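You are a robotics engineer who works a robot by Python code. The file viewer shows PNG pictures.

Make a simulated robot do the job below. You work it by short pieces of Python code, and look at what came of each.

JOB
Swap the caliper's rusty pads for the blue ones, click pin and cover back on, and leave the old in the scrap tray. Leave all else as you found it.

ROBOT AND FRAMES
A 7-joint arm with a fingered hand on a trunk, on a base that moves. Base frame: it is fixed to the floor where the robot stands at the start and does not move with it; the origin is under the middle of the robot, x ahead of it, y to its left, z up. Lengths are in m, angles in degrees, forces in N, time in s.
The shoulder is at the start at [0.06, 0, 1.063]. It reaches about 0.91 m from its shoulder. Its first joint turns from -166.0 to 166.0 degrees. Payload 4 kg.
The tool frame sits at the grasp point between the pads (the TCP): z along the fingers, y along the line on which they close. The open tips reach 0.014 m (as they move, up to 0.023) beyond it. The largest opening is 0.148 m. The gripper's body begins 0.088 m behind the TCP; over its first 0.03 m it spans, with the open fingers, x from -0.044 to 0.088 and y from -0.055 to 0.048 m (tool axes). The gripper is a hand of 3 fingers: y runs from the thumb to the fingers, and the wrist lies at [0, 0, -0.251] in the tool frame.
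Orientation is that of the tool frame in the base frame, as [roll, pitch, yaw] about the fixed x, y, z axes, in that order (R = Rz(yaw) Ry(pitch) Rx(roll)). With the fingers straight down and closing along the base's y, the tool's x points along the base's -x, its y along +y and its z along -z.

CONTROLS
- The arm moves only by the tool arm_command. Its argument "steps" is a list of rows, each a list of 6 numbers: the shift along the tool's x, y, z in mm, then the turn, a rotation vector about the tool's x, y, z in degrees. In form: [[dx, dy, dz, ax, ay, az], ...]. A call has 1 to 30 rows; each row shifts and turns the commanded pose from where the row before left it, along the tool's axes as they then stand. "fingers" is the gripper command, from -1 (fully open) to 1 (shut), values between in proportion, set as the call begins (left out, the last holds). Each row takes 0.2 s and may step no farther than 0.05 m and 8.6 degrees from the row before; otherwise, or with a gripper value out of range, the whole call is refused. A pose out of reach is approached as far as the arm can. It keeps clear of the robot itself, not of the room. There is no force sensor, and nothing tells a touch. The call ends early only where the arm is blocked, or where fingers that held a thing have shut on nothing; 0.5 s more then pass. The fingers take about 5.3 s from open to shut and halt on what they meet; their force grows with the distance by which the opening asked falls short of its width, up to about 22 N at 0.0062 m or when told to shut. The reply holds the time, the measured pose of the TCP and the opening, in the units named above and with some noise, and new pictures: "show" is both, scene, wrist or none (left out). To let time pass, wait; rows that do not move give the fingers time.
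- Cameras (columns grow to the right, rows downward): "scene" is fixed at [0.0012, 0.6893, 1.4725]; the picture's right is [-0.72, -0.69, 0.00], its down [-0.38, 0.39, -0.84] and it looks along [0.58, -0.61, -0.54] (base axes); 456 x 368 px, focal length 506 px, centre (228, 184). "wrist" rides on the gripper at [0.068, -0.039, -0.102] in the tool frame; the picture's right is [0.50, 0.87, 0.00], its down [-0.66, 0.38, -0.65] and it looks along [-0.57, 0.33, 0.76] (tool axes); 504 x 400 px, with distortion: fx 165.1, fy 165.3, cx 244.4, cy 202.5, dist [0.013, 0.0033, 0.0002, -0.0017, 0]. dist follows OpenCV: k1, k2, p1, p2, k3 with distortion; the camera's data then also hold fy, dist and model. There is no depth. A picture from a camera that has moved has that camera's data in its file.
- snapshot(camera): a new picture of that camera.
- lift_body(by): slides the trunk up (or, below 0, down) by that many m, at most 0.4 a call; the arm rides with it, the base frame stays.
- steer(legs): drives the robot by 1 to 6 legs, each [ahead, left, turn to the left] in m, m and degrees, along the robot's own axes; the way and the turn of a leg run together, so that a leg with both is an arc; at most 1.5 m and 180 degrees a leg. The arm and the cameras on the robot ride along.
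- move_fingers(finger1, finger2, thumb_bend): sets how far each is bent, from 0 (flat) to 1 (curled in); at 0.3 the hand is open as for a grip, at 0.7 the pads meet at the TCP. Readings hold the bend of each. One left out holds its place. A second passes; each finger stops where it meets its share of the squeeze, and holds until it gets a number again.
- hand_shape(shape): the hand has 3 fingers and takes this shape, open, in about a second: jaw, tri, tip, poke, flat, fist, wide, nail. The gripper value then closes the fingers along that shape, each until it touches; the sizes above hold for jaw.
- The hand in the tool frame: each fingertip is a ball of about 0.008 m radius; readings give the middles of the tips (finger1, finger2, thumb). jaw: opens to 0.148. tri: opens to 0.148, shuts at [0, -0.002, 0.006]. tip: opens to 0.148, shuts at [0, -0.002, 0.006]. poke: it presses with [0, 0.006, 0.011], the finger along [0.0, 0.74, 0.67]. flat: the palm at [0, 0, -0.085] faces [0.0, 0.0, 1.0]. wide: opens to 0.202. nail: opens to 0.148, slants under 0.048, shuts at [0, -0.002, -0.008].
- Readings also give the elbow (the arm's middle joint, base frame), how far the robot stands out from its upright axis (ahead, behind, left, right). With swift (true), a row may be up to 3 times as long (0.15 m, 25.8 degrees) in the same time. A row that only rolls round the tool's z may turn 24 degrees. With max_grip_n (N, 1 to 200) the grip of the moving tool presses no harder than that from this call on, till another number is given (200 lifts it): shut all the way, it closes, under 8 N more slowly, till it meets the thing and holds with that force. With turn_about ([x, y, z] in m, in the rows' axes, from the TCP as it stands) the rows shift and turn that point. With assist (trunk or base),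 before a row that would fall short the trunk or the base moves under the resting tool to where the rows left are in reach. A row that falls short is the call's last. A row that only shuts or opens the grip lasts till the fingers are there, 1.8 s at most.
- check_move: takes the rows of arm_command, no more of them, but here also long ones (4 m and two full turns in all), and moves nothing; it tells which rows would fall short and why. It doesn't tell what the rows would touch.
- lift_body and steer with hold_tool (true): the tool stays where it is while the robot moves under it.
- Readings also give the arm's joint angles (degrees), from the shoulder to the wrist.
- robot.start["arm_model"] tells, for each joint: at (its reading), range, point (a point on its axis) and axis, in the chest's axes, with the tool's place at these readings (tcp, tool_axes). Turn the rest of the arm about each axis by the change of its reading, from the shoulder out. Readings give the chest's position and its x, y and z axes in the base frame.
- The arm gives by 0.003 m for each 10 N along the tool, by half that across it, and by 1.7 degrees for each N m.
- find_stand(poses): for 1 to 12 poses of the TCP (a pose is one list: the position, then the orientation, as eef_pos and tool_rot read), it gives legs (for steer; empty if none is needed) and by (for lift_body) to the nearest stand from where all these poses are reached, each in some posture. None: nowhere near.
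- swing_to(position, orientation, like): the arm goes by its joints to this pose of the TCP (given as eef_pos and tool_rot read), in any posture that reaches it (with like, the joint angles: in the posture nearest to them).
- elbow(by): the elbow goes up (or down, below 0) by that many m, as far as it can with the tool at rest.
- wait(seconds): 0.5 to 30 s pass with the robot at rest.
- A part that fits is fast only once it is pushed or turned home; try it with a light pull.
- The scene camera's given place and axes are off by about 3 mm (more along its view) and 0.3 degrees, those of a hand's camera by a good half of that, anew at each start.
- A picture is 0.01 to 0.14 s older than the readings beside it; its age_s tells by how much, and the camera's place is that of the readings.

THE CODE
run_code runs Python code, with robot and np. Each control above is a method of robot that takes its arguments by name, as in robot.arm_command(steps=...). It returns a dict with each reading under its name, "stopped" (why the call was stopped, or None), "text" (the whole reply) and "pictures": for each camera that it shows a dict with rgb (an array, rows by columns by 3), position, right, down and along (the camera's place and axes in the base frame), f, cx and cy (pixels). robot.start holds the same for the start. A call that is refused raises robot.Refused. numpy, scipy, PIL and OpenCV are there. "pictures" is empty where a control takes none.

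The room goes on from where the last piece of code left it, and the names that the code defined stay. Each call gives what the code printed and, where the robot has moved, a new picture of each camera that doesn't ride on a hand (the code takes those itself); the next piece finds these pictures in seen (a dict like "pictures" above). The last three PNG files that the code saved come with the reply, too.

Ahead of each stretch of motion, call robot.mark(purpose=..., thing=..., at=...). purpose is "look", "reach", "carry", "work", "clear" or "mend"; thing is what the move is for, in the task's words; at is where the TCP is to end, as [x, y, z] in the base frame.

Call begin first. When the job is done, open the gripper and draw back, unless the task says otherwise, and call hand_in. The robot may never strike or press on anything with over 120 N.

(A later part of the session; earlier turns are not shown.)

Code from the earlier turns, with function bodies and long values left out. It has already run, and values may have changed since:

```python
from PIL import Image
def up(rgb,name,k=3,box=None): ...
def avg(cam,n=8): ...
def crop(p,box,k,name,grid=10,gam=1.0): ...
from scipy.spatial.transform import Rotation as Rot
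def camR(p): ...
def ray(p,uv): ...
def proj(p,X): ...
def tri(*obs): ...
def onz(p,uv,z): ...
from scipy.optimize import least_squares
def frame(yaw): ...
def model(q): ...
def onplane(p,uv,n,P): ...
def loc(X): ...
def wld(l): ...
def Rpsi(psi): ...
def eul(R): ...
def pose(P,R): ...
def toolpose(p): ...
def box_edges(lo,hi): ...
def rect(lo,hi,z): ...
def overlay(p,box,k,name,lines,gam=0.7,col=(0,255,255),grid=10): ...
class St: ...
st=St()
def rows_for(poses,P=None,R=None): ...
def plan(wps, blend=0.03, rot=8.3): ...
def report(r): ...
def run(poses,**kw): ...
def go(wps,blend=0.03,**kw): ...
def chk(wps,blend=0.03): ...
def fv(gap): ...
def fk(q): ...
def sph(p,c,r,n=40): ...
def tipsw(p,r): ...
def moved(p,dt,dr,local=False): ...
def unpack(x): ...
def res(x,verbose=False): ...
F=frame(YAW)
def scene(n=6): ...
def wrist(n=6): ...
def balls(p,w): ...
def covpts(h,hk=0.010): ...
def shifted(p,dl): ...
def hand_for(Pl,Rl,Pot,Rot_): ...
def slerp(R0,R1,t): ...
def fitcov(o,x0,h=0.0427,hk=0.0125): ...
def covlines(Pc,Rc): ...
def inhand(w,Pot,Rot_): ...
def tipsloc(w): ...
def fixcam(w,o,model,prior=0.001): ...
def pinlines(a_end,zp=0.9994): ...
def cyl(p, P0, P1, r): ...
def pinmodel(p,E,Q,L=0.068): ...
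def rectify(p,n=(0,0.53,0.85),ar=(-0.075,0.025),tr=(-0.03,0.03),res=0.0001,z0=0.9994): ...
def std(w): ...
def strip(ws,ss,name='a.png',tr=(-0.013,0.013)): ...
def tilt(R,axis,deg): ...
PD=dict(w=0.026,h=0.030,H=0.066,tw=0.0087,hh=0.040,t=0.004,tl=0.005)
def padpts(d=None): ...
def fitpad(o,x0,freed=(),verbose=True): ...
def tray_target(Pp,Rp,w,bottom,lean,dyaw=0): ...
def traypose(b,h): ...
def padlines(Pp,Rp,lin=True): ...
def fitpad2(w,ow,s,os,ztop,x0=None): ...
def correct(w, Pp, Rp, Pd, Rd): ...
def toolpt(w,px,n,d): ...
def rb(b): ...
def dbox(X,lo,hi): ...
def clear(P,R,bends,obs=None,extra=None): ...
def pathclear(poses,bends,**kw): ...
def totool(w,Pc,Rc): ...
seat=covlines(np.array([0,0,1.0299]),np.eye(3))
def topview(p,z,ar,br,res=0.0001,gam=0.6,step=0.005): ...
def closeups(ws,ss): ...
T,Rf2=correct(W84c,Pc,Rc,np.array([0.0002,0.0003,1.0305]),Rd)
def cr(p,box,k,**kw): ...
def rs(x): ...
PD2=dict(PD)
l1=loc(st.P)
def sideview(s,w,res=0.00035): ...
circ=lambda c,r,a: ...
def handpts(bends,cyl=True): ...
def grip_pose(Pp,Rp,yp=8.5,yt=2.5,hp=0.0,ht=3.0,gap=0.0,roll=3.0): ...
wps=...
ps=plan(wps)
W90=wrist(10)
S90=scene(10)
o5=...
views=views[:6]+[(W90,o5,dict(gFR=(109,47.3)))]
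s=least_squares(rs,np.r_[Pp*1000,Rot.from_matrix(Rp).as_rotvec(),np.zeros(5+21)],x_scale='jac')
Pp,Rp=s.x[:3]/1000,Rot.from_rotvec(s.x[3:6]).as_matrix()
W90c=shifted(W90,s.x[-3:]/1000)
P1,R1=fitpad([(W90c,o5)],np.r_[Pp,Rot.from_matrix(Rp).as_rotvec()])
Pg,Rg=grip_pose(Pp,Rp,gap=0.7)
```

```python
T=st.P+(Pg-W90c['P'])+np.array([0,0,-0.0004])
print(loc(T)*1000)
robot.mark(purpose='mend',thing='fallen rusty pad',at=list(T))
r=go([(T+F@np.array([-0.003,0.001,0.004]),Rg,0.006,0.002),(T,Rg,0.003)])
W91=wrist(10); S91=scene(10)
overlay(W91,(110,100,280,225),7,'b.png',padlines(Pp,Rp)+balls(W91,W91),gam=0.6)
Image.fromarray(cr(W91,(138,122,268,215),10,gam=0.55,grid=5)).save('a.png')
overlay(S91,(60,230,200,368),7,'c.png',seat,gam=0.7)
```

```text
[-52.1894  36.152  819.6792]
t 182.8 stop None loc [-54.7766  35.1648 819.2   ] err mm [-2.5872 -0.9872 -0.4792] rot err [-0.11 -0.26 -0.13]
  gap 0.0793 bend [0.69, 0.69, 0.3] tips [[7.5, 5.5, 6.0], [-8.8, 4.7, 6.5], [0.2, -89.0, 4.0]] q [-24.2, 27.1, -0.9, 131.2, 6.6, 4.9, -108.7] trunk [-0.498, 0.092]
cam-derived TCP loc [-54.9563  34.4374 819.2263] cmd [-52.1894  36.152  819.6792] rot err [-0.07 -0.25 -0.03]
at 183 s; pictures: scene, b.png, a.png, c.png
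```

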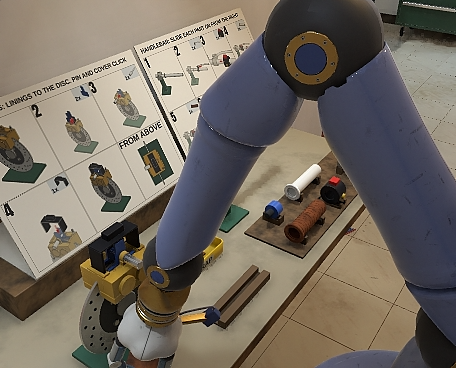

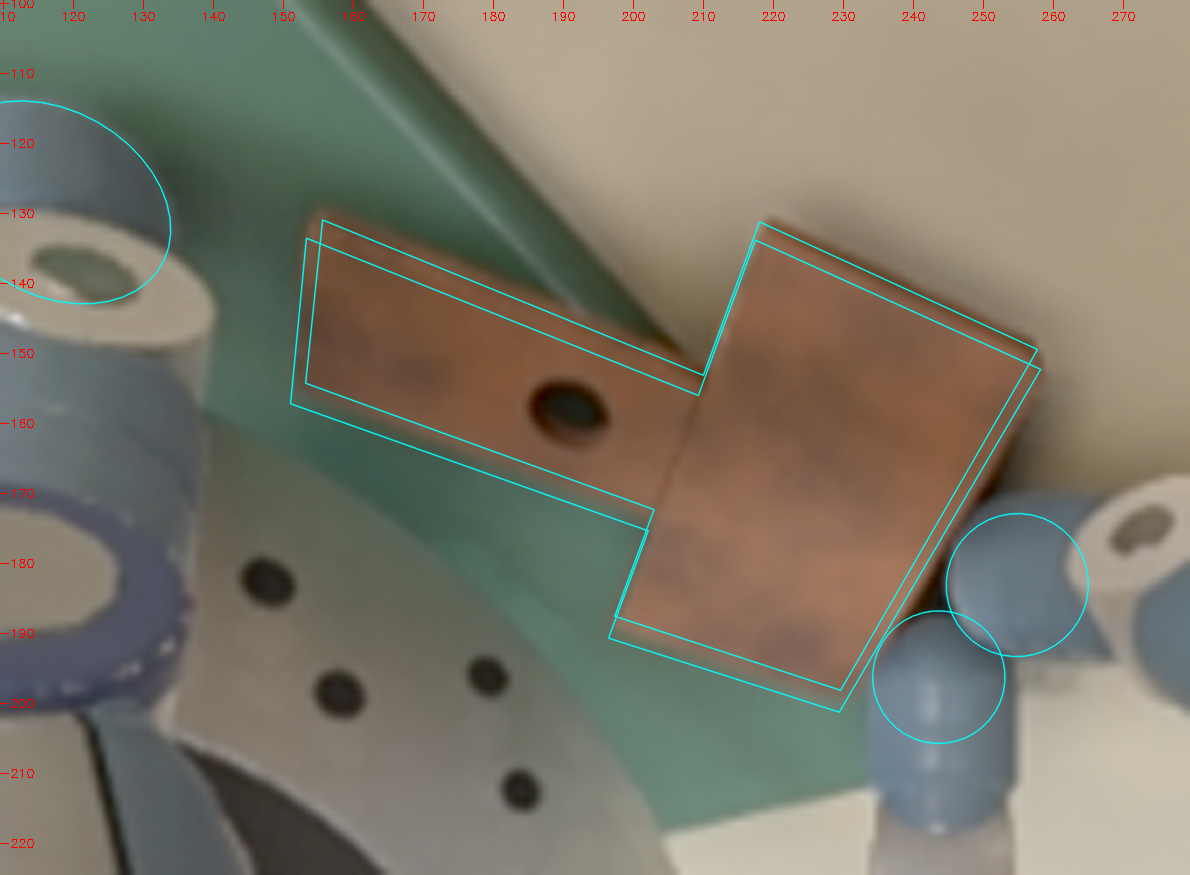

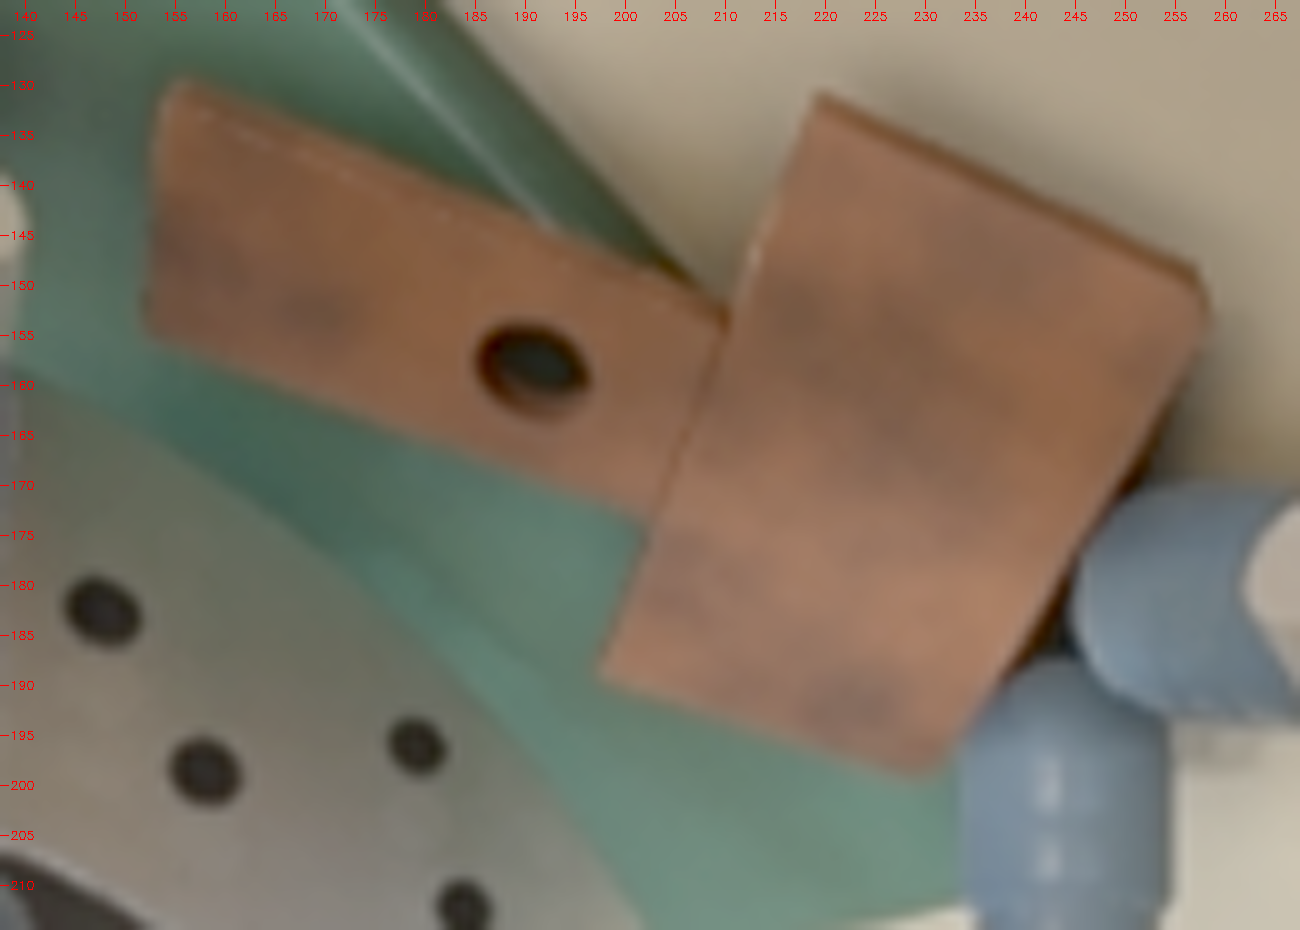

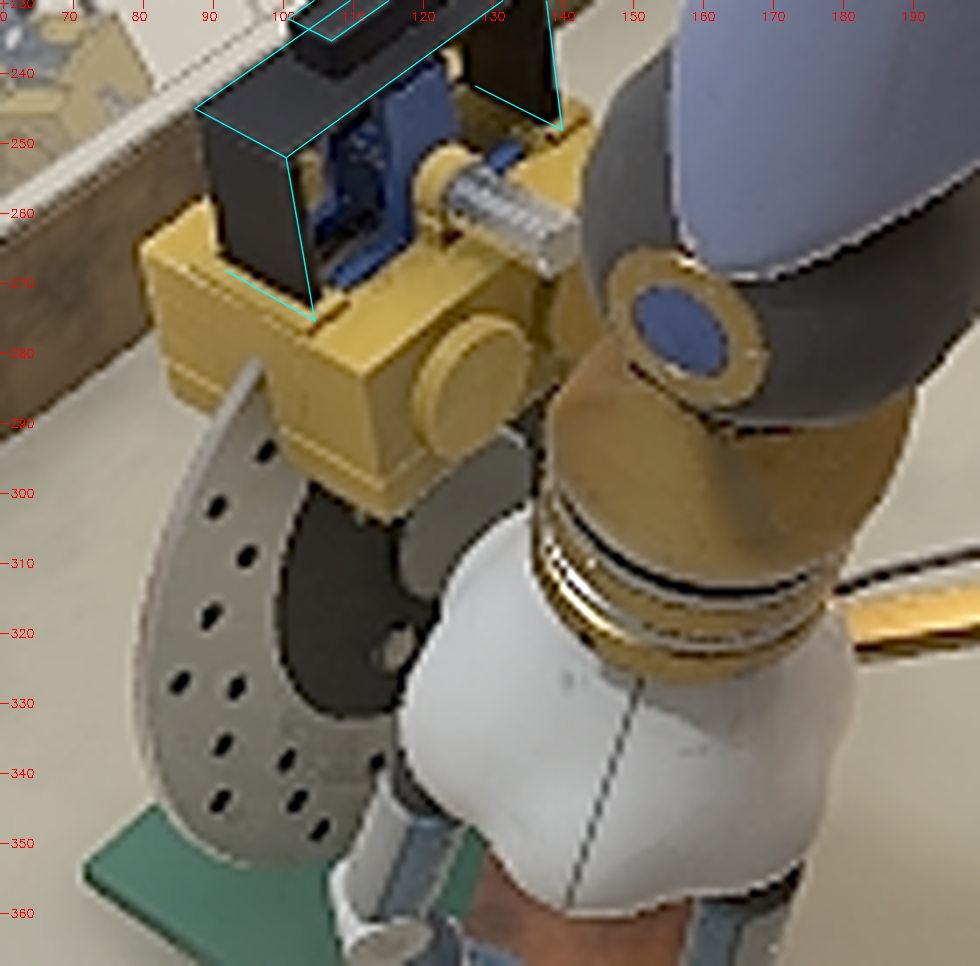

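```python
o6=dict(tR=(153.6,131.7),tRi=(155.4,128.7),tL=(151.3,155.1),rR=(210.5,154.5),rL=(202.8,174.4),TR=(218.5,132.5),TRi=(219.3,130.2),TL=(196.9,189.5),BR=(259.9,151),BL=(230.5,200.6),hole=(190.6,158.9))
PM={k:Pp+Rp@np.array(v) for k,v in padpts(PD2).items()}
W91c=fixcam(W91,o6,PM,prior=0.002)
def inpad(w,Pp,Rp,th=-0.0766):
    for v in ((0.008,0.0045,0.006),(-0.008,0.0045,0.006),(0,th,0.0045)):
        X=loc(w['P']+w['R']@np.array(v)); print('  ball',(X*1000).round(1),'in pad (depth,y,z)',(Rp.T@(X-Pp)*1000).round(1))
inpad(W91c,Pp,Rp)
print({k:float(round(v*1000,1)) for k,v in clear(W91c['P'],W91c['R'],(0.695,0.695,0.3)).items() if v<0.03})
P1,R1=fitpad([(W91c,o6)],np.r_[Pp,Rot.from_matrix(Rp).as_rotvec()]); inpad(W91c,P1,R1)
a=cr(W90,(225,160,300,235),8,gam=0.6);b=cr(W91,(225,160,300,235),8,gam=0.6)
Image.fromarray(np.dstack([a[...,1],b[...,1],b[...,1]])).save('a.png')
```

```text
shift [ 1.93  0.73 -0.39] TCP [-53.   35.2 818.8] res [-0.1 -0.   0.4  0.3 -0.1  0.5 -0.4  0.1  0.  -0.2 -0.2 -0.3 -0.4 -0.6  0.2  0.1  0.1  0.2  0.3 -0.1  0.4  0.1]
  ball [-60.1  36.1 810.5] in pad (depth,y,z) [ -0.3  -0.9 -73.9]
  ball [-46.5  43.2 815.1] in pad (depth,y,z) [ -1.2  15.  -72.7]
  ball [-18.  -33.1 819.1] in pad (depth,y,z) [1.9 1.  7.5]
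{'body': 7.2, 'pin': 24.0, 'green': 1.5, 'table': -0.0, 'hub': 15.8, 'disc': 4.2}
pos [-23.  -27.2 819.7] rot [ 50.4  68.5 -39.5] {} sd [0.3 0.1 0.3] [0.3 0.6 0.4]
  res [-0.2 -0.2  0.4  0.1 -0.1  0.4 -0.3  0.3  0.1 -0.2  0.1 -0.2 -0.1 -0.6  0.2  0.   0.   0.4 -0.3 -0.2  0.   0. ]
  ball [-60.1  36.1 810.5] in pad (depth,y,z) [ -0.2  -1.2 -74. ]
  ball [-46.5  43.2 815.1] in pad (depth,y,z) [ -1.3  14.7 -72.8]
  ball [-18.  -33.1 819.1] in pad (depth,y,z) [1.8 1.1 7.5]
at 183 s; pictures: a.png
```

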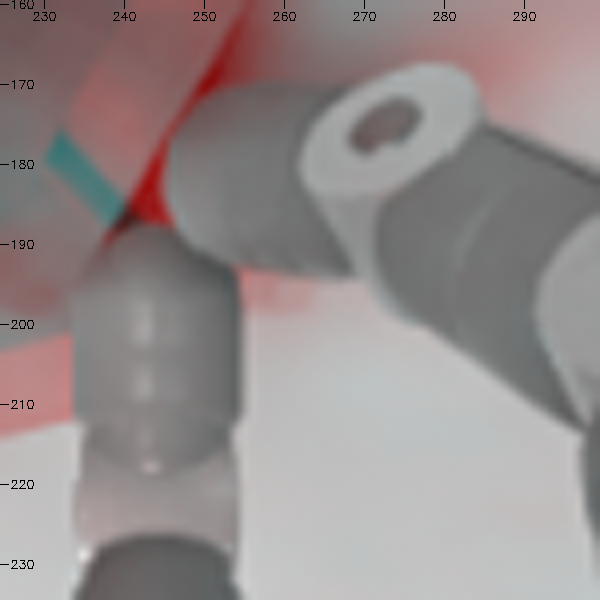

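```python
Pg,Rg=grip_pose(Pp,Rp,yp=8.5,yt=2.5,hp=1.3,ht=3.0,gap=0.6,roll=2.0)
T=st.P+(Pg-W91c['P']); print(loc(T)*1000,{k:float(round(v*1000,1)) for k,v in clear(Pg,Rg,(0.695,0.695,0.3)).items() if v<0.03})
robot.mark(purpose='mend',thing='fallen rusty pad',at=list(T))
r=go([(T,Rg,0.0015)])
W92=wrist(10)
a=cr(W91,(138,122,300,235),7,gam=0.6);b=cr(W92,(138,122,300,235),7,gam=0.6)
Image.fromarray(np.dstack([a[...,1],b[...,1],b[...,1]])).save('b.png')
Image.fromarray(cr(W92,(138,122,268,215),10,gam=0.55,grid=5)).save('a.png')
```

```text
[-50.5732  37.3597 818.0646] {'body': 4.1, 'pin': 22.6, 'green': -0.6, 'table': -1.5, 'hub': 14.4, 'disc': 3.0}
t 183.7 stop None loc [-52.3861  36.9272 818.    ] err mm [-1.813  -0.4325 -0.0646] rot err [0.29 0.02 0.33]
  gap 0.0793 bend [0.69, 0.69, 0.3] tips [[7.5, 5.5, 6.0], [-7.4, 5.5, 5.3], [0.2, -89.0, 4.0]] q [-27.1, 27.5, -3.3, 130.1, 6.4, 6.3, -107.6] trunk [-0.498, 0.092]
cam-derived TCP loc [-53.4789  36.2226 819.0967] cmd [-50.5732  37.3597 818.0646] rot err [ 0.18 -0.05  0.19]
at 184 s; pictures: scene, b.png, a.png
```

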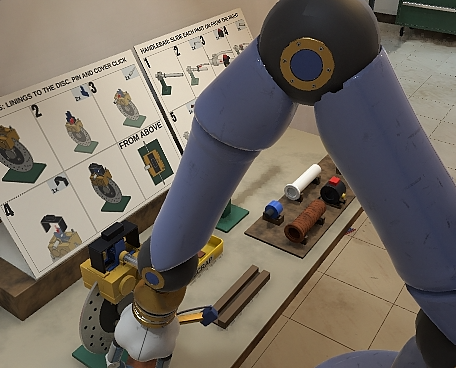

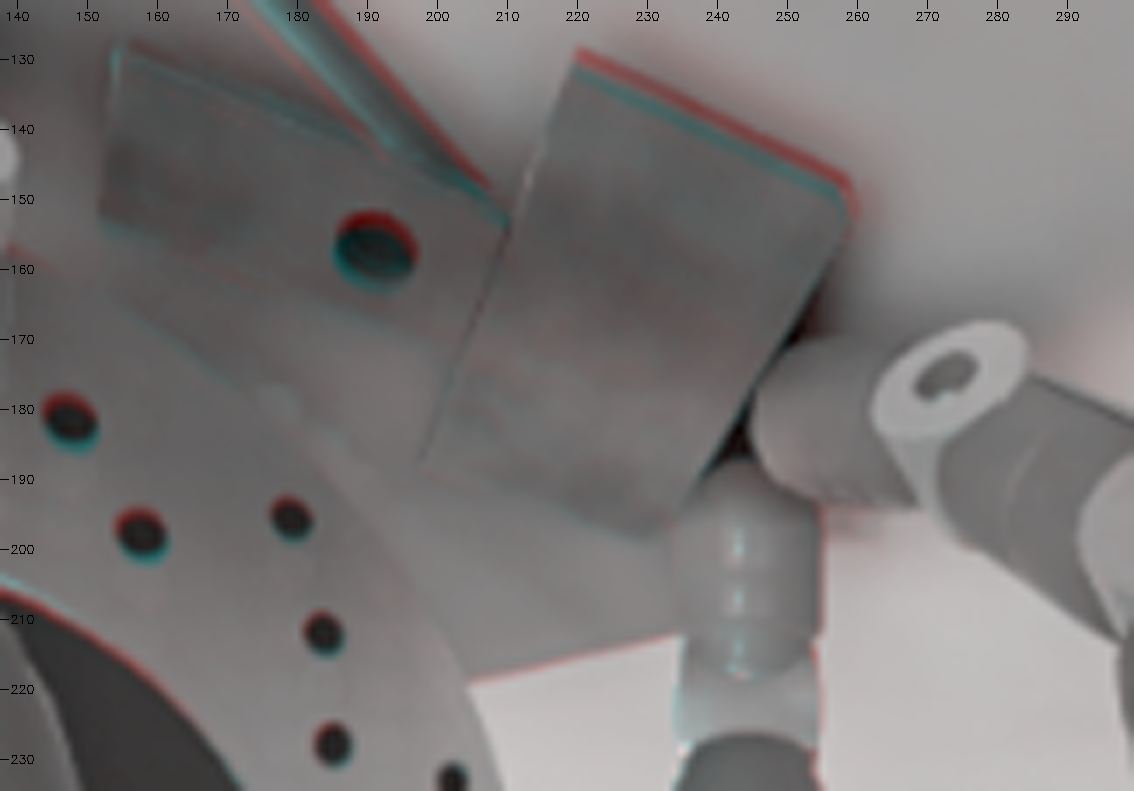

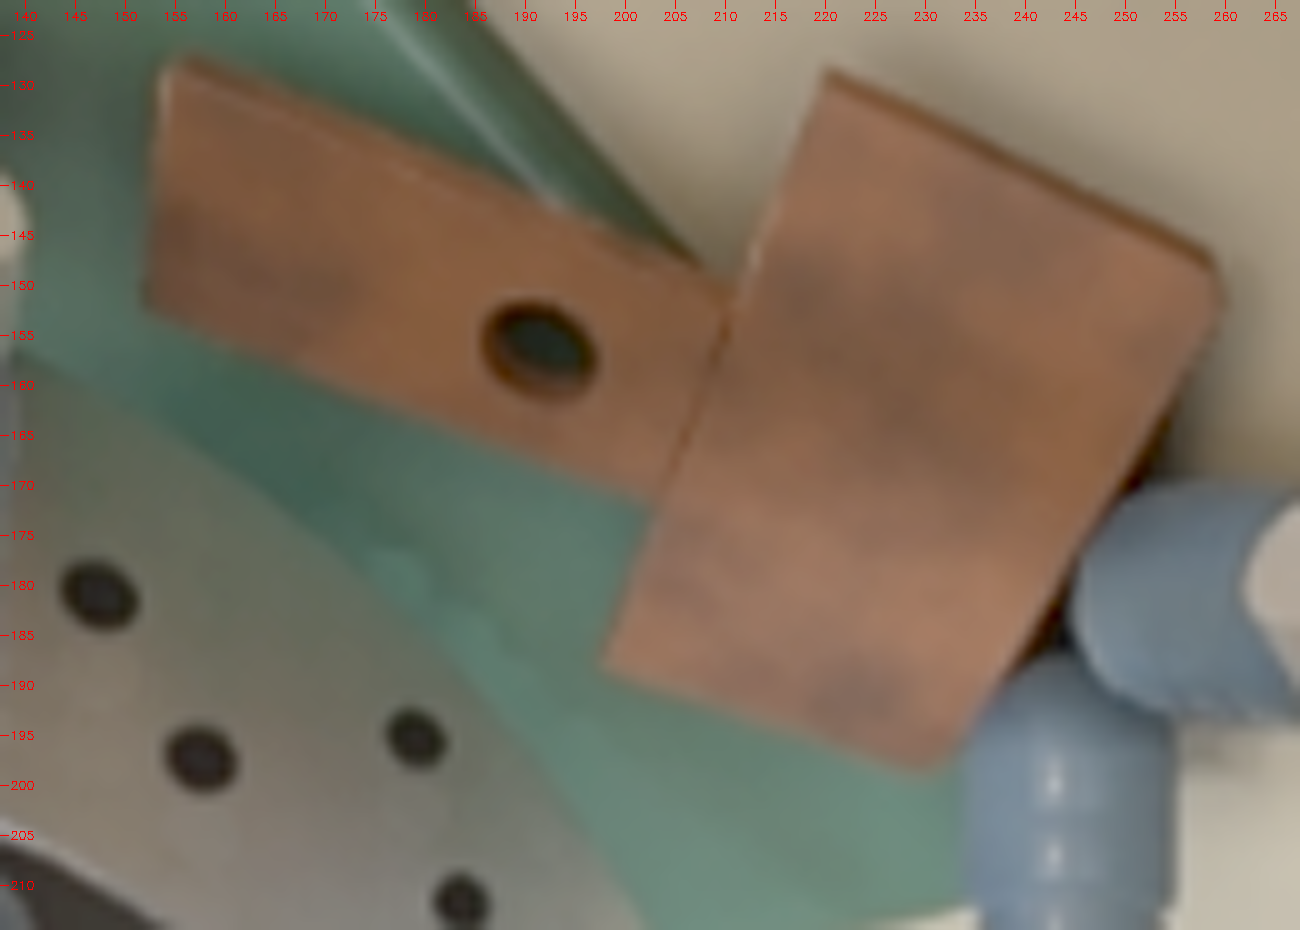

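```python
o7=dict(tR=(153.8,129.3),tRi=(155.8,126.6),tL=(151.3,152.7),rR=(211.3,152.6),rL=(203,172.7),TR=(219.5,130.3),TRi=(220.3,127.9),TL=(197.2,188.6),BR=(261.4,149.5),BL=(231.2,200),hole=(191.3,156.9))
W92c=fixcam(W92,o7,PM,prior=0.002)
P1,R1=fitpad([(W92c,o7)],np.r_[Pp,Rot.from_matrix(Rp).as_rotvec()]); inpad(W92c,P1,R1)
r=robot.move_fingers(thumb_bend=0.366); st.last=r; report(r)
W93=wrist(10)
a=cr(W92,(110,112,300,235),6,gam=0.6);b=cr(W93,(110,112,300,235),6,gam=0.6)
Image.fromarray(np.dstack([a[...,1],b[...,1],b[...,1]])).save('b.png')
overlay(W93,(110,112,280,215),8,'a.png',balls(W93,W93),gam=0.55,grid=5)
```

```text
shift [ 1.89 -0.18 -0.53] TCP [-51.6  36.  818.6] res [ 0.1 -0.3  0.5 -0.  -0.   0.9 -0.5  0.1  0.3  0.2 -0.1 -0.5 -0.4 -0.6  0.1  0.1 -0.2 -0.1  0.1  0.1  0.2  0.3]
pos [-23.1 -27.2 819.8] rot [ 49.9  68.9 -40.2] {} sd [0.2 0.1 0.3] [0.3 0.6 0.4]
  res [-0.1 -0.4  0.3 -0.3  0.   0.7 -0.4  0.4  0.4  0.2  0.1 -0.2 -0.  -0.5  0.2 -0.1 -0.1  0.3 -0.3 -0.2 -0.2  0.3]
  ball [-58.8  36.9 810.3] in pad (depth,y,z) [  0.4   0.4 -74. ]
  ball [-45.1  44.  814.6] in pad (depth,y,z) [ -0.7  16.3 -72.8]
  ball [-16.7 -32.3 819.6] in pad (depth,y,z) [1.8 2.9 7.5]
t 185.0 stop None loc [-52.3712  37.0261 818.    ] err mm [-1.798  -0.3336 -0.0646] rot err [0.29 0.02 0.33]
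  gap 0.0711 bend [0.69, 0.7, 0.34] tips [[7.5, 5.5, 6.0], [-7.9, 4.3, 5.6], [0.1, -81.0, 5.3]] q [-27.1, 27.5, -3.3, 130.1, 6.4, 6.3, -107.6] trunk [-0.498, 0.092]
cam-derived TCP loc [-53.3689  36.3235 819.1081] cmd [-50.5732  37.3597 818.0646] rot err [ 0.18 -0.07  0.21]
at 185 s; pictures: scene, b.png, a.png
```

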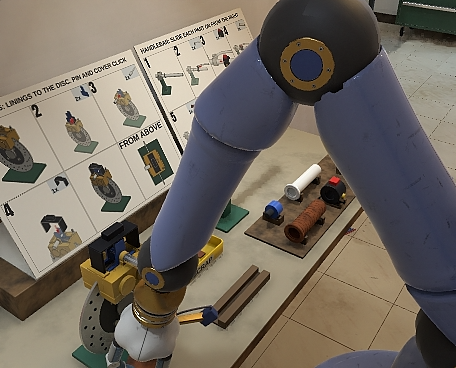

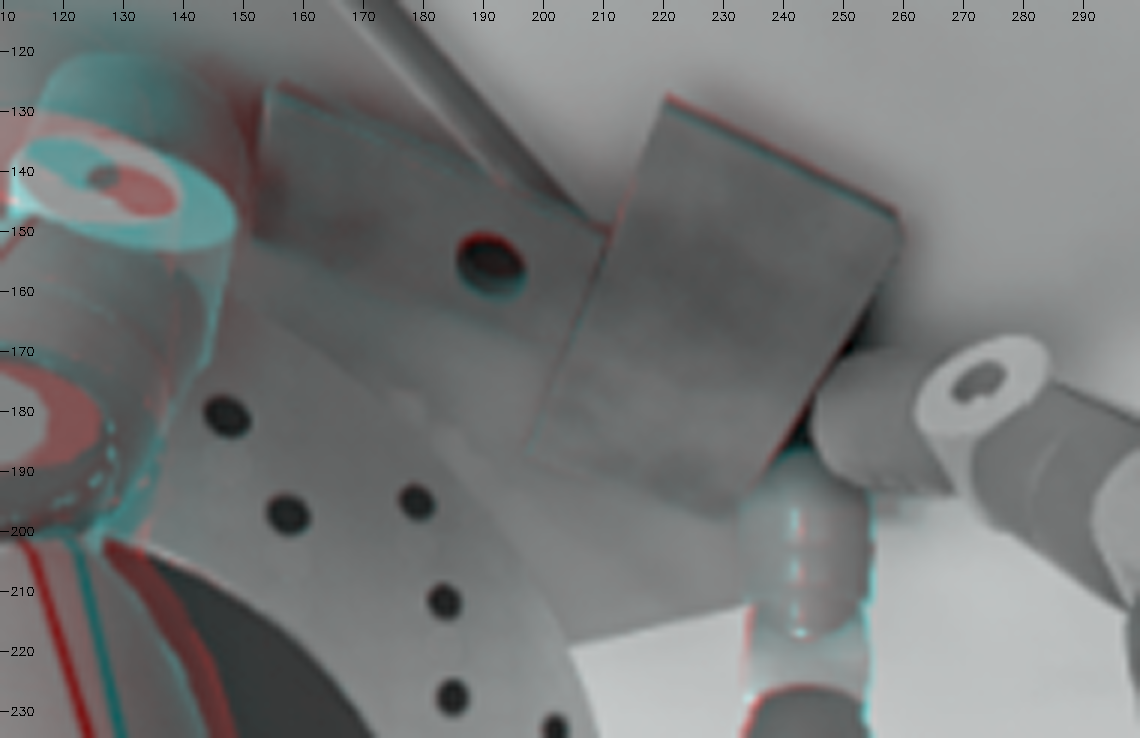

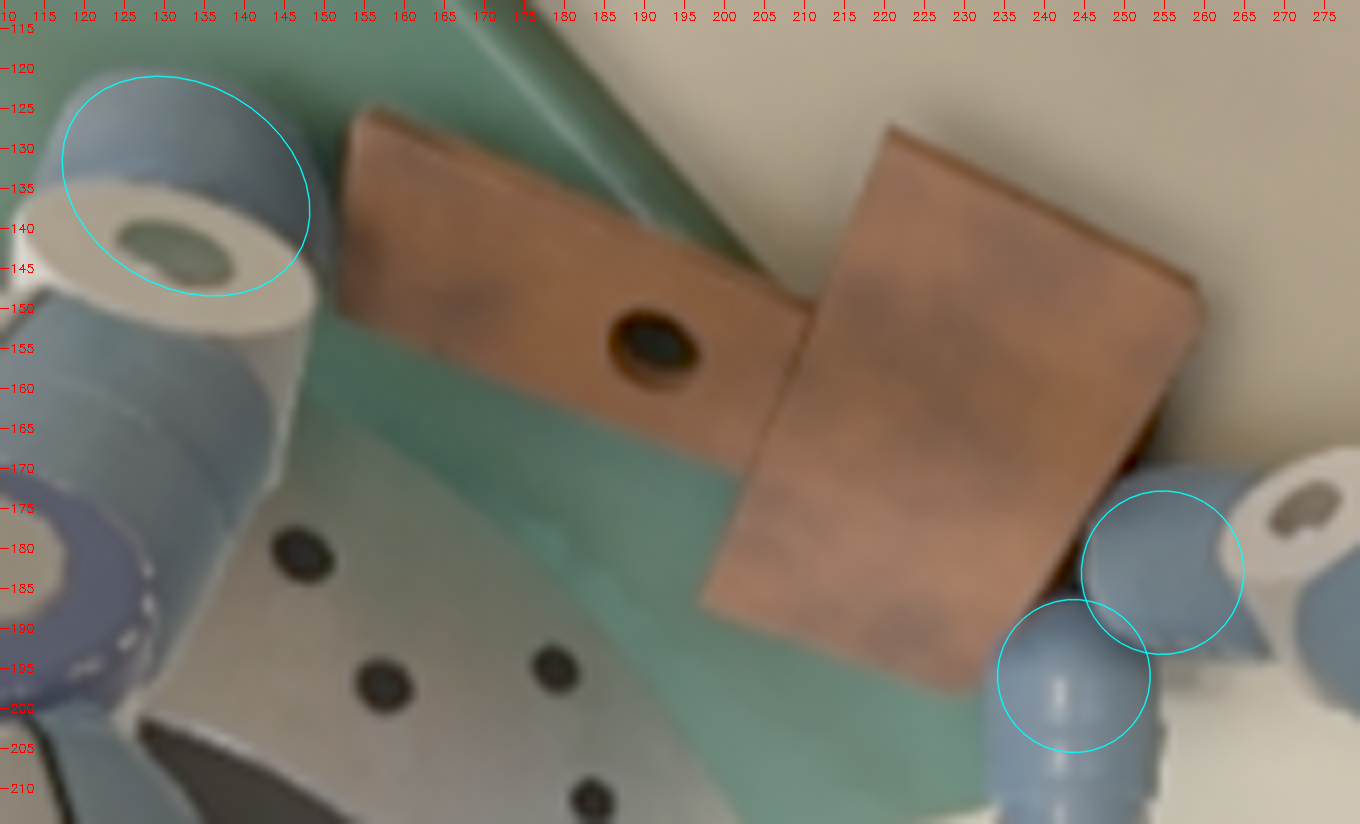

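```python
r=robot.move_fingers(thumb_bend=0.366); st.last=r; report(r)
W94=wrist(10)
a=cr(W93,(90,112,300,235),6,gam=0.6);b=cr(W94,(90,112,300,235),6,gam=0.6)
Image.fromarray(np.dstack([a[...,1],b[...,1],b[...,1]])).save('b.png')
overlay(W94,(110,112,280,215),8,'a.png',balls(W94,W94),gam=0.55,grid=5)
```

```text
t 186.3 stop None loc [-52.7667  37.0859 818.1   ] err mm [-2.1935 -0.2738  0.0354] rot err [0.29 0.02 0.33]
  gap 0.0678 bend [0.69, 0.7, 0.36] tips [[9.1, 5.3, 5.9], [-8.1, 2.8, 6.1], [-0.3, -78.2, 5.6]] q [-27.2, 27.5, -3.3, 130.2, 6.4, 6.3, -107.6] trunk [-0.498, 0.092]
cam-derived TCP loc [-53.7956  36.3726 819.18  ] cmd [-50.5732  37.3597 818.0646] rot err [ 0.17 -0.05  0.21]
at 187 s; pictures: scene, b.png, a.png
```

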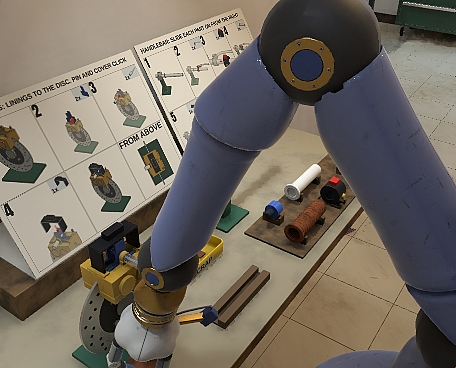

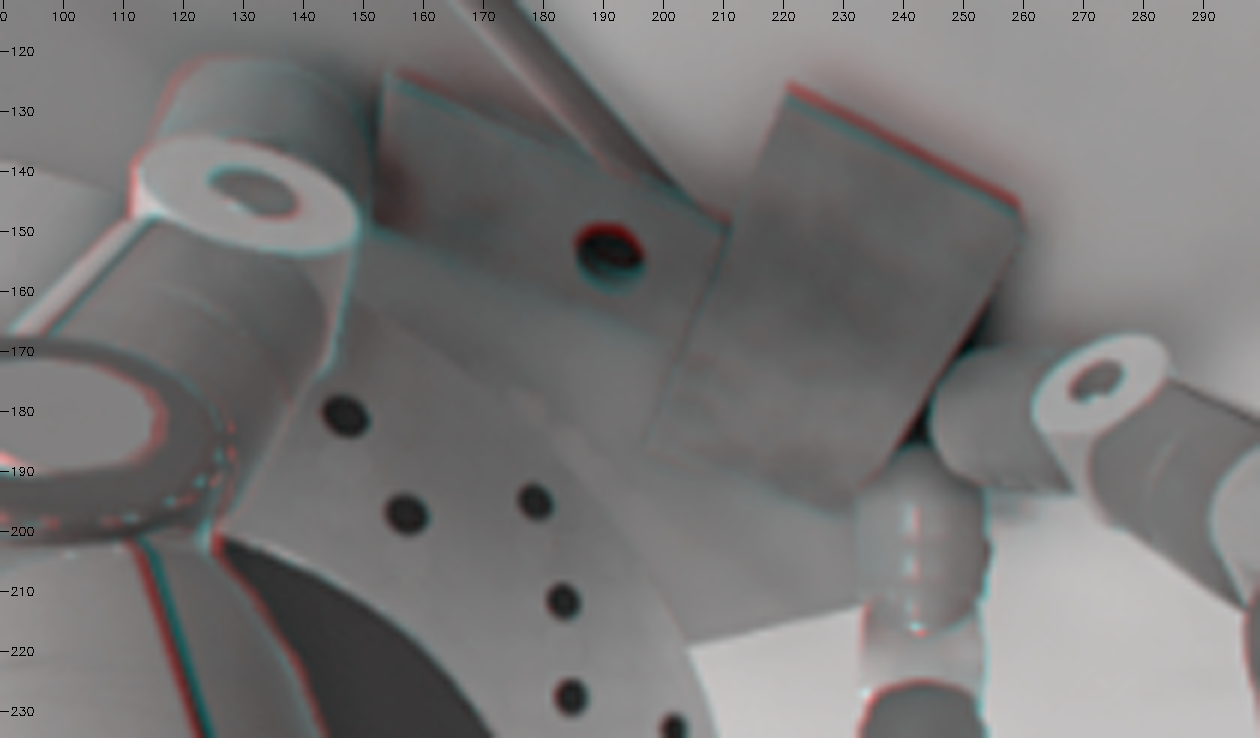

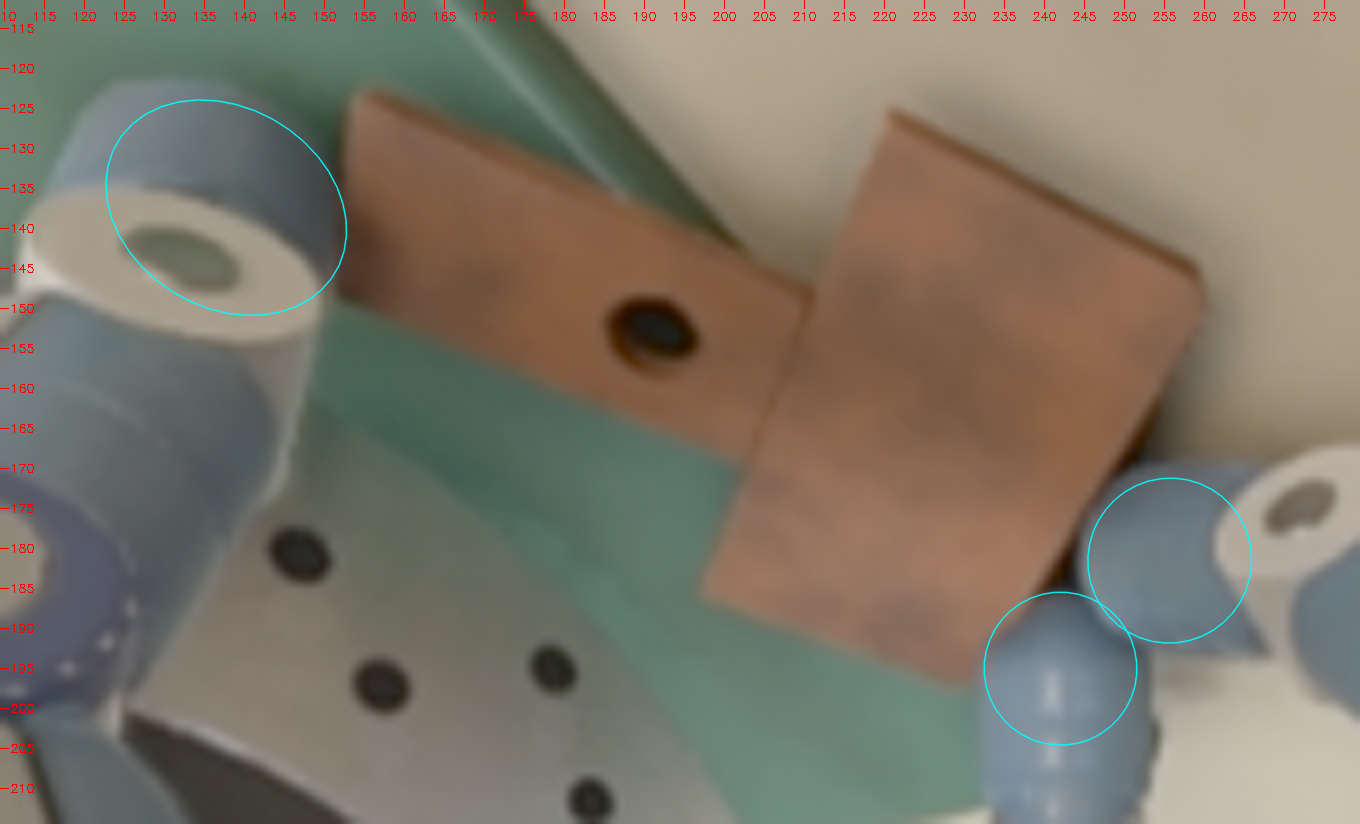

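```python
robot.mark(purpose='carry',thing='rusty pad',at=list(wld([0.06,-0.16,0.825])))
r=go([(st.P+F@np.array([-0.003,0,0.006]),Rg,0.002)])
W95=wrist(10)
a=cr(W94,(90,112,300,235),6,gam=0.6);b=cr(W95,(90,112,300,235),6,gam=0.6)
Image.fromarray(np.dstack([a[...,1],b[...,1],b[...,1]])).save('b.png')
overlay(W95,(110,112,280,215),8,'a.png',balls(W95,W95),gam=0.55,grid=5)
```

```text
t 188.0 stop None loc [-54.2947  37.0136 824.    ] err mm [-0.7215 -0.3461 -0.0646] rot err [0.29 0.02 0.33]
  gap 0.0666 bend [0.69, 0.69, 0.37] tips [[9.1, 5.3, 5.9], [-8.4, 4.7, 5.7], [-0.7, -75.3, 5.9]] q [-27.7, 26.4, -3.7, 130.7, 6.2, 6.9, -107.3] trunk [-0.498, 0.092]
cam-derived TCP loc [-56.3551  35.5617 824.479 ] cmd [-53.5732  37.3597 824.0646] rot err [ 0.16 -0.15  0.33]
at 188 s; pictures: scene, b.png, a.png
```

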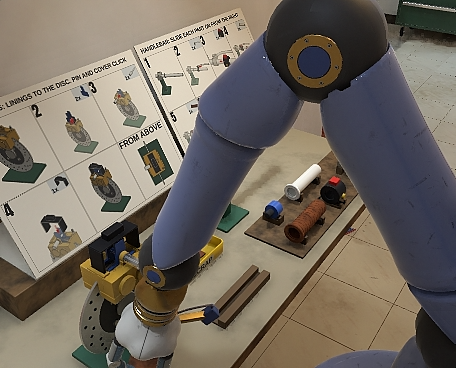

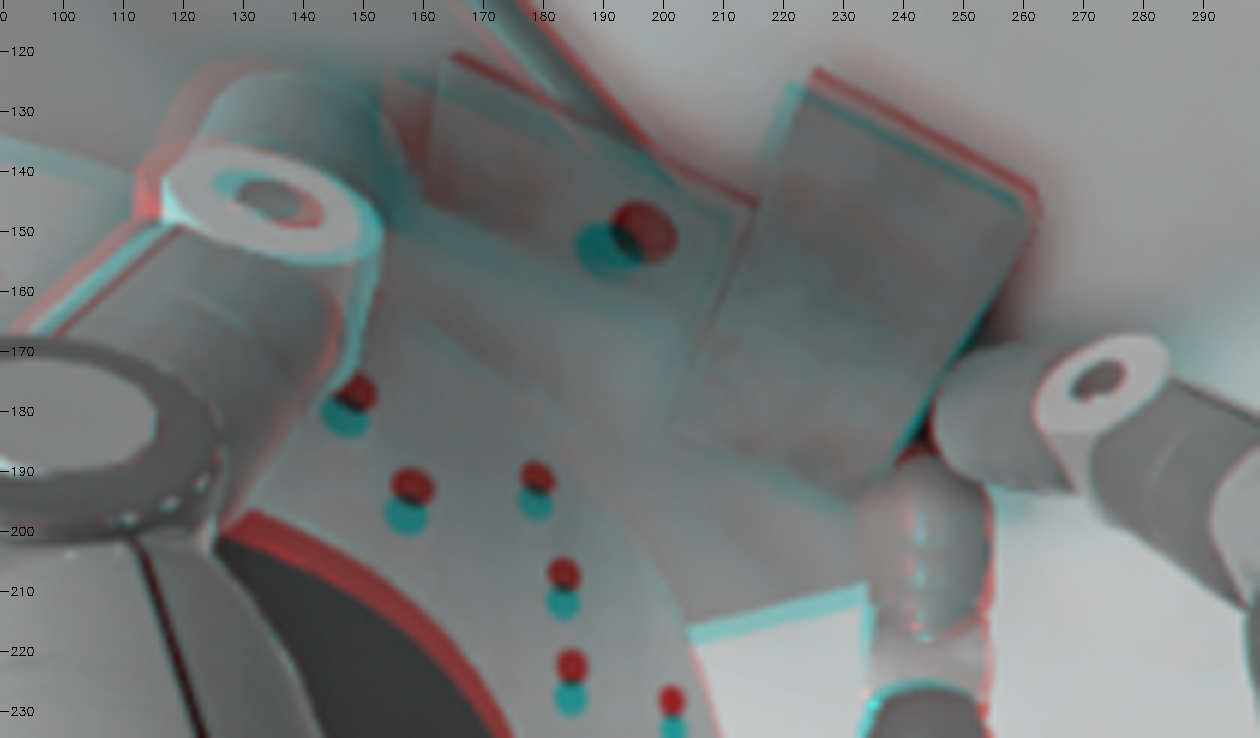

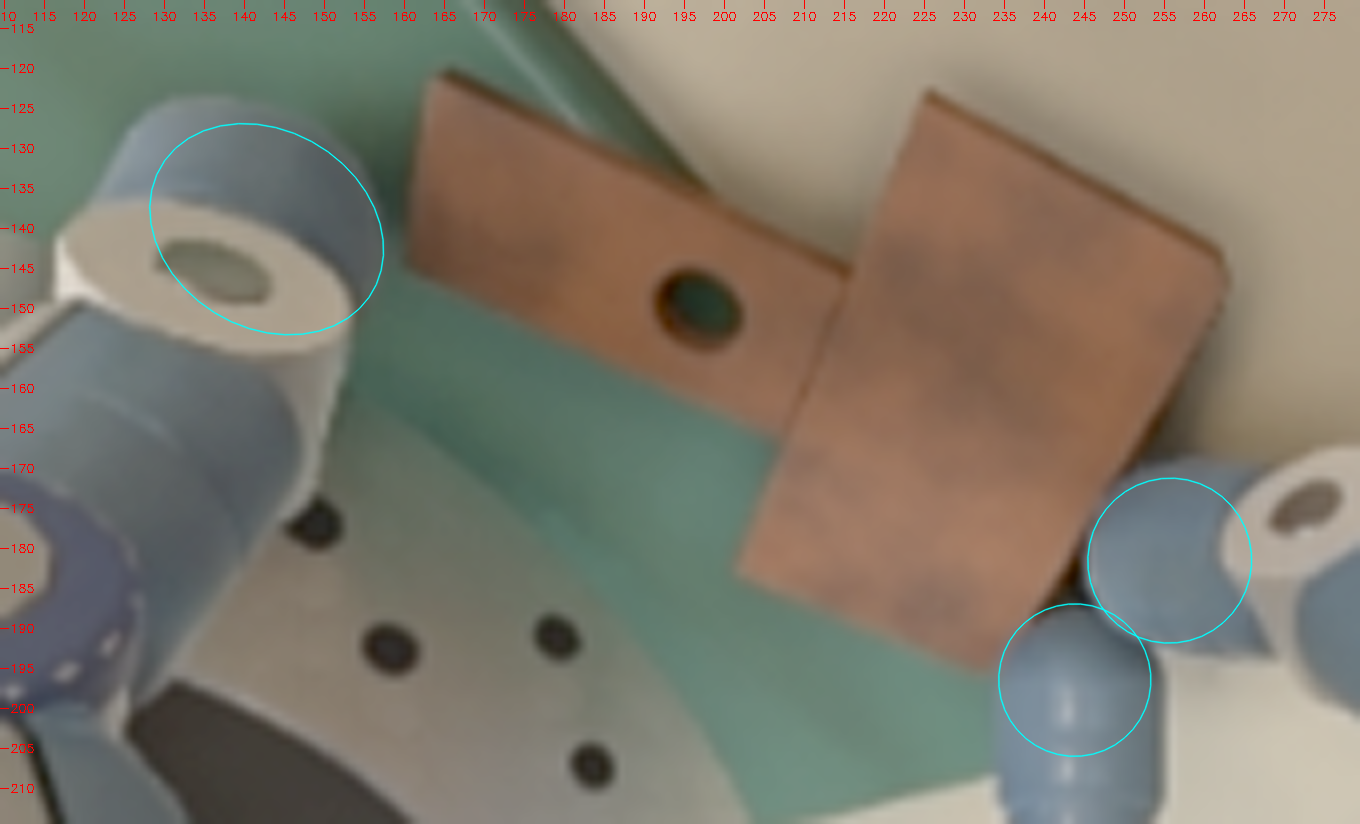

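```python
# static landmarks: disc holes and base-plate corner, as seen from W92c
holes92={'h1':(147.3,181.2),'h2':(157.5,197.4),'h3':(179,195.4),'h4':(183.5,212)}
LM={k:loc(onplane(W92c,v,F[:,0],wld([-0.002,0,0.9]))) for k,v in holes92.items()}
def blob(w,c,rad=6):
    g=w['rgb'].astype(float).mean(2); x,y=int(round(c[0])),int(round(c[1])); s=g[y-rad:y+rad+1,x-rad:x+rad+1]; t=np.clip((s.max()+s.min())/2+3-s,0,None); Y,X=np.mgrid[y-rad:y+rad+1,x-rad:x+rad+1]; return ((X*t).sum()/t.sum(),(Y*t).sum()/t.sum())
holes92.update(h5=None,h6=None); holes92={k:blob(W92,v) for k,v in holes92.items() if v}
LM={k:loc(onplane(W92c,v,F[:,0],wld([-0.002,0,0.9]))) for k,v in holes92.items()}
def fixlm(w):
    w0=shifted(w,(0.0018,0,-0.0005))
    return fixcam(w0,{k:blob(w,proj(w0,[wld(v)])[0]) for k,v in LM.items()},LM,prior=0.0008)
W95c=fixlm(W95)
o8=dict(tR=(163.4,121.6),tRi=(165.5,119.3),tL=(159.8,145),rR=(215.8,146),rL=(207.3,166.7),TR=(224.8,124),TRi=(225.6,122),TL=(201,183.2),BR=(264.2,144.6),BL=(234.3,197),hole=(196.7,150.4))
Pp,Rp=fitpad([(W95c,o8)],np.r_[Pp,Rot.from_matrix(Rp).as_rotvec()]); inpad(W95c,Pp,Rp)
print(Rp,np.degrees(np.arccos(-Rp[2,0]))); print({k:((Pp+Rp@np.array(v))*1000).round(1).tolist() for k,v in padpts(PD2).items() if k[-1]!='i'})
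overlay(W95c,(110,102,280,215),8,'a.png',padlines(Pp,Rp),gam=0.55,grid=5)
S95=scene(8); overlay(S95,(90,300,190,368),10,'b.png',padlines(Pp,Rp),gam=0.55,grid=5)
```

```text
shift [-0.42  0.64  0.08] TCP [-55.   36.2 824.1] res [-0.6  0.2  0.4 -0.   0.2 -0.   0.1 -0.2]
pos [-26.6 -26.4 815.1] rot [ 53.6  72.1 -35.9] {} sd [0.2 0.1 0.3] [0.4 0.7 0.5]
  res [-0.1 -0.5  0.4  0.1 -0.1  0.5 -0.2  0.7  0.4  0.3 -0.2 -0.5 -0.1 -0.3  0.3  0.   0.2  0.1 -0.7 -0.4 -0.  -0. ]
  ball [-62.2  37.  815.8] in pad (depth,y,z) [ -2.7   2.5 -72.6]
  ball [-48.5  44.1 820.1] in pad (depth,y,z) [ -3.2  18.5 -71.6]
  ball [-19.9 -32.  825.1] in pad (depth,y,z) [-8.7  5.2  8.6]
[[ 0.2246  0.8303  0.5101]
 [ 0.093   0.5028 -0.8594]
 [-0.97    0.2404  0.0357]] 14.068550795887592
{'BL': [-38.5, 42.5, 819.0], 'BR': [-81.2, 16.7, 806.6], 'TL': [-23.4, 17.1, 820.1], 'TR': [-66.1, -8.7, 807.7], 'rL': [-37.4, 8.7, 816.0], 'rR': [-52.2, -0.3, 811.7], 'tL': [-19.2, -21.9, 817.3], 'tR': [-34.0, -30.9, 813.0], 'hole': [-39.2, -5.2, 814.3]}
at 188 s; pictures: a.png, b.png
```

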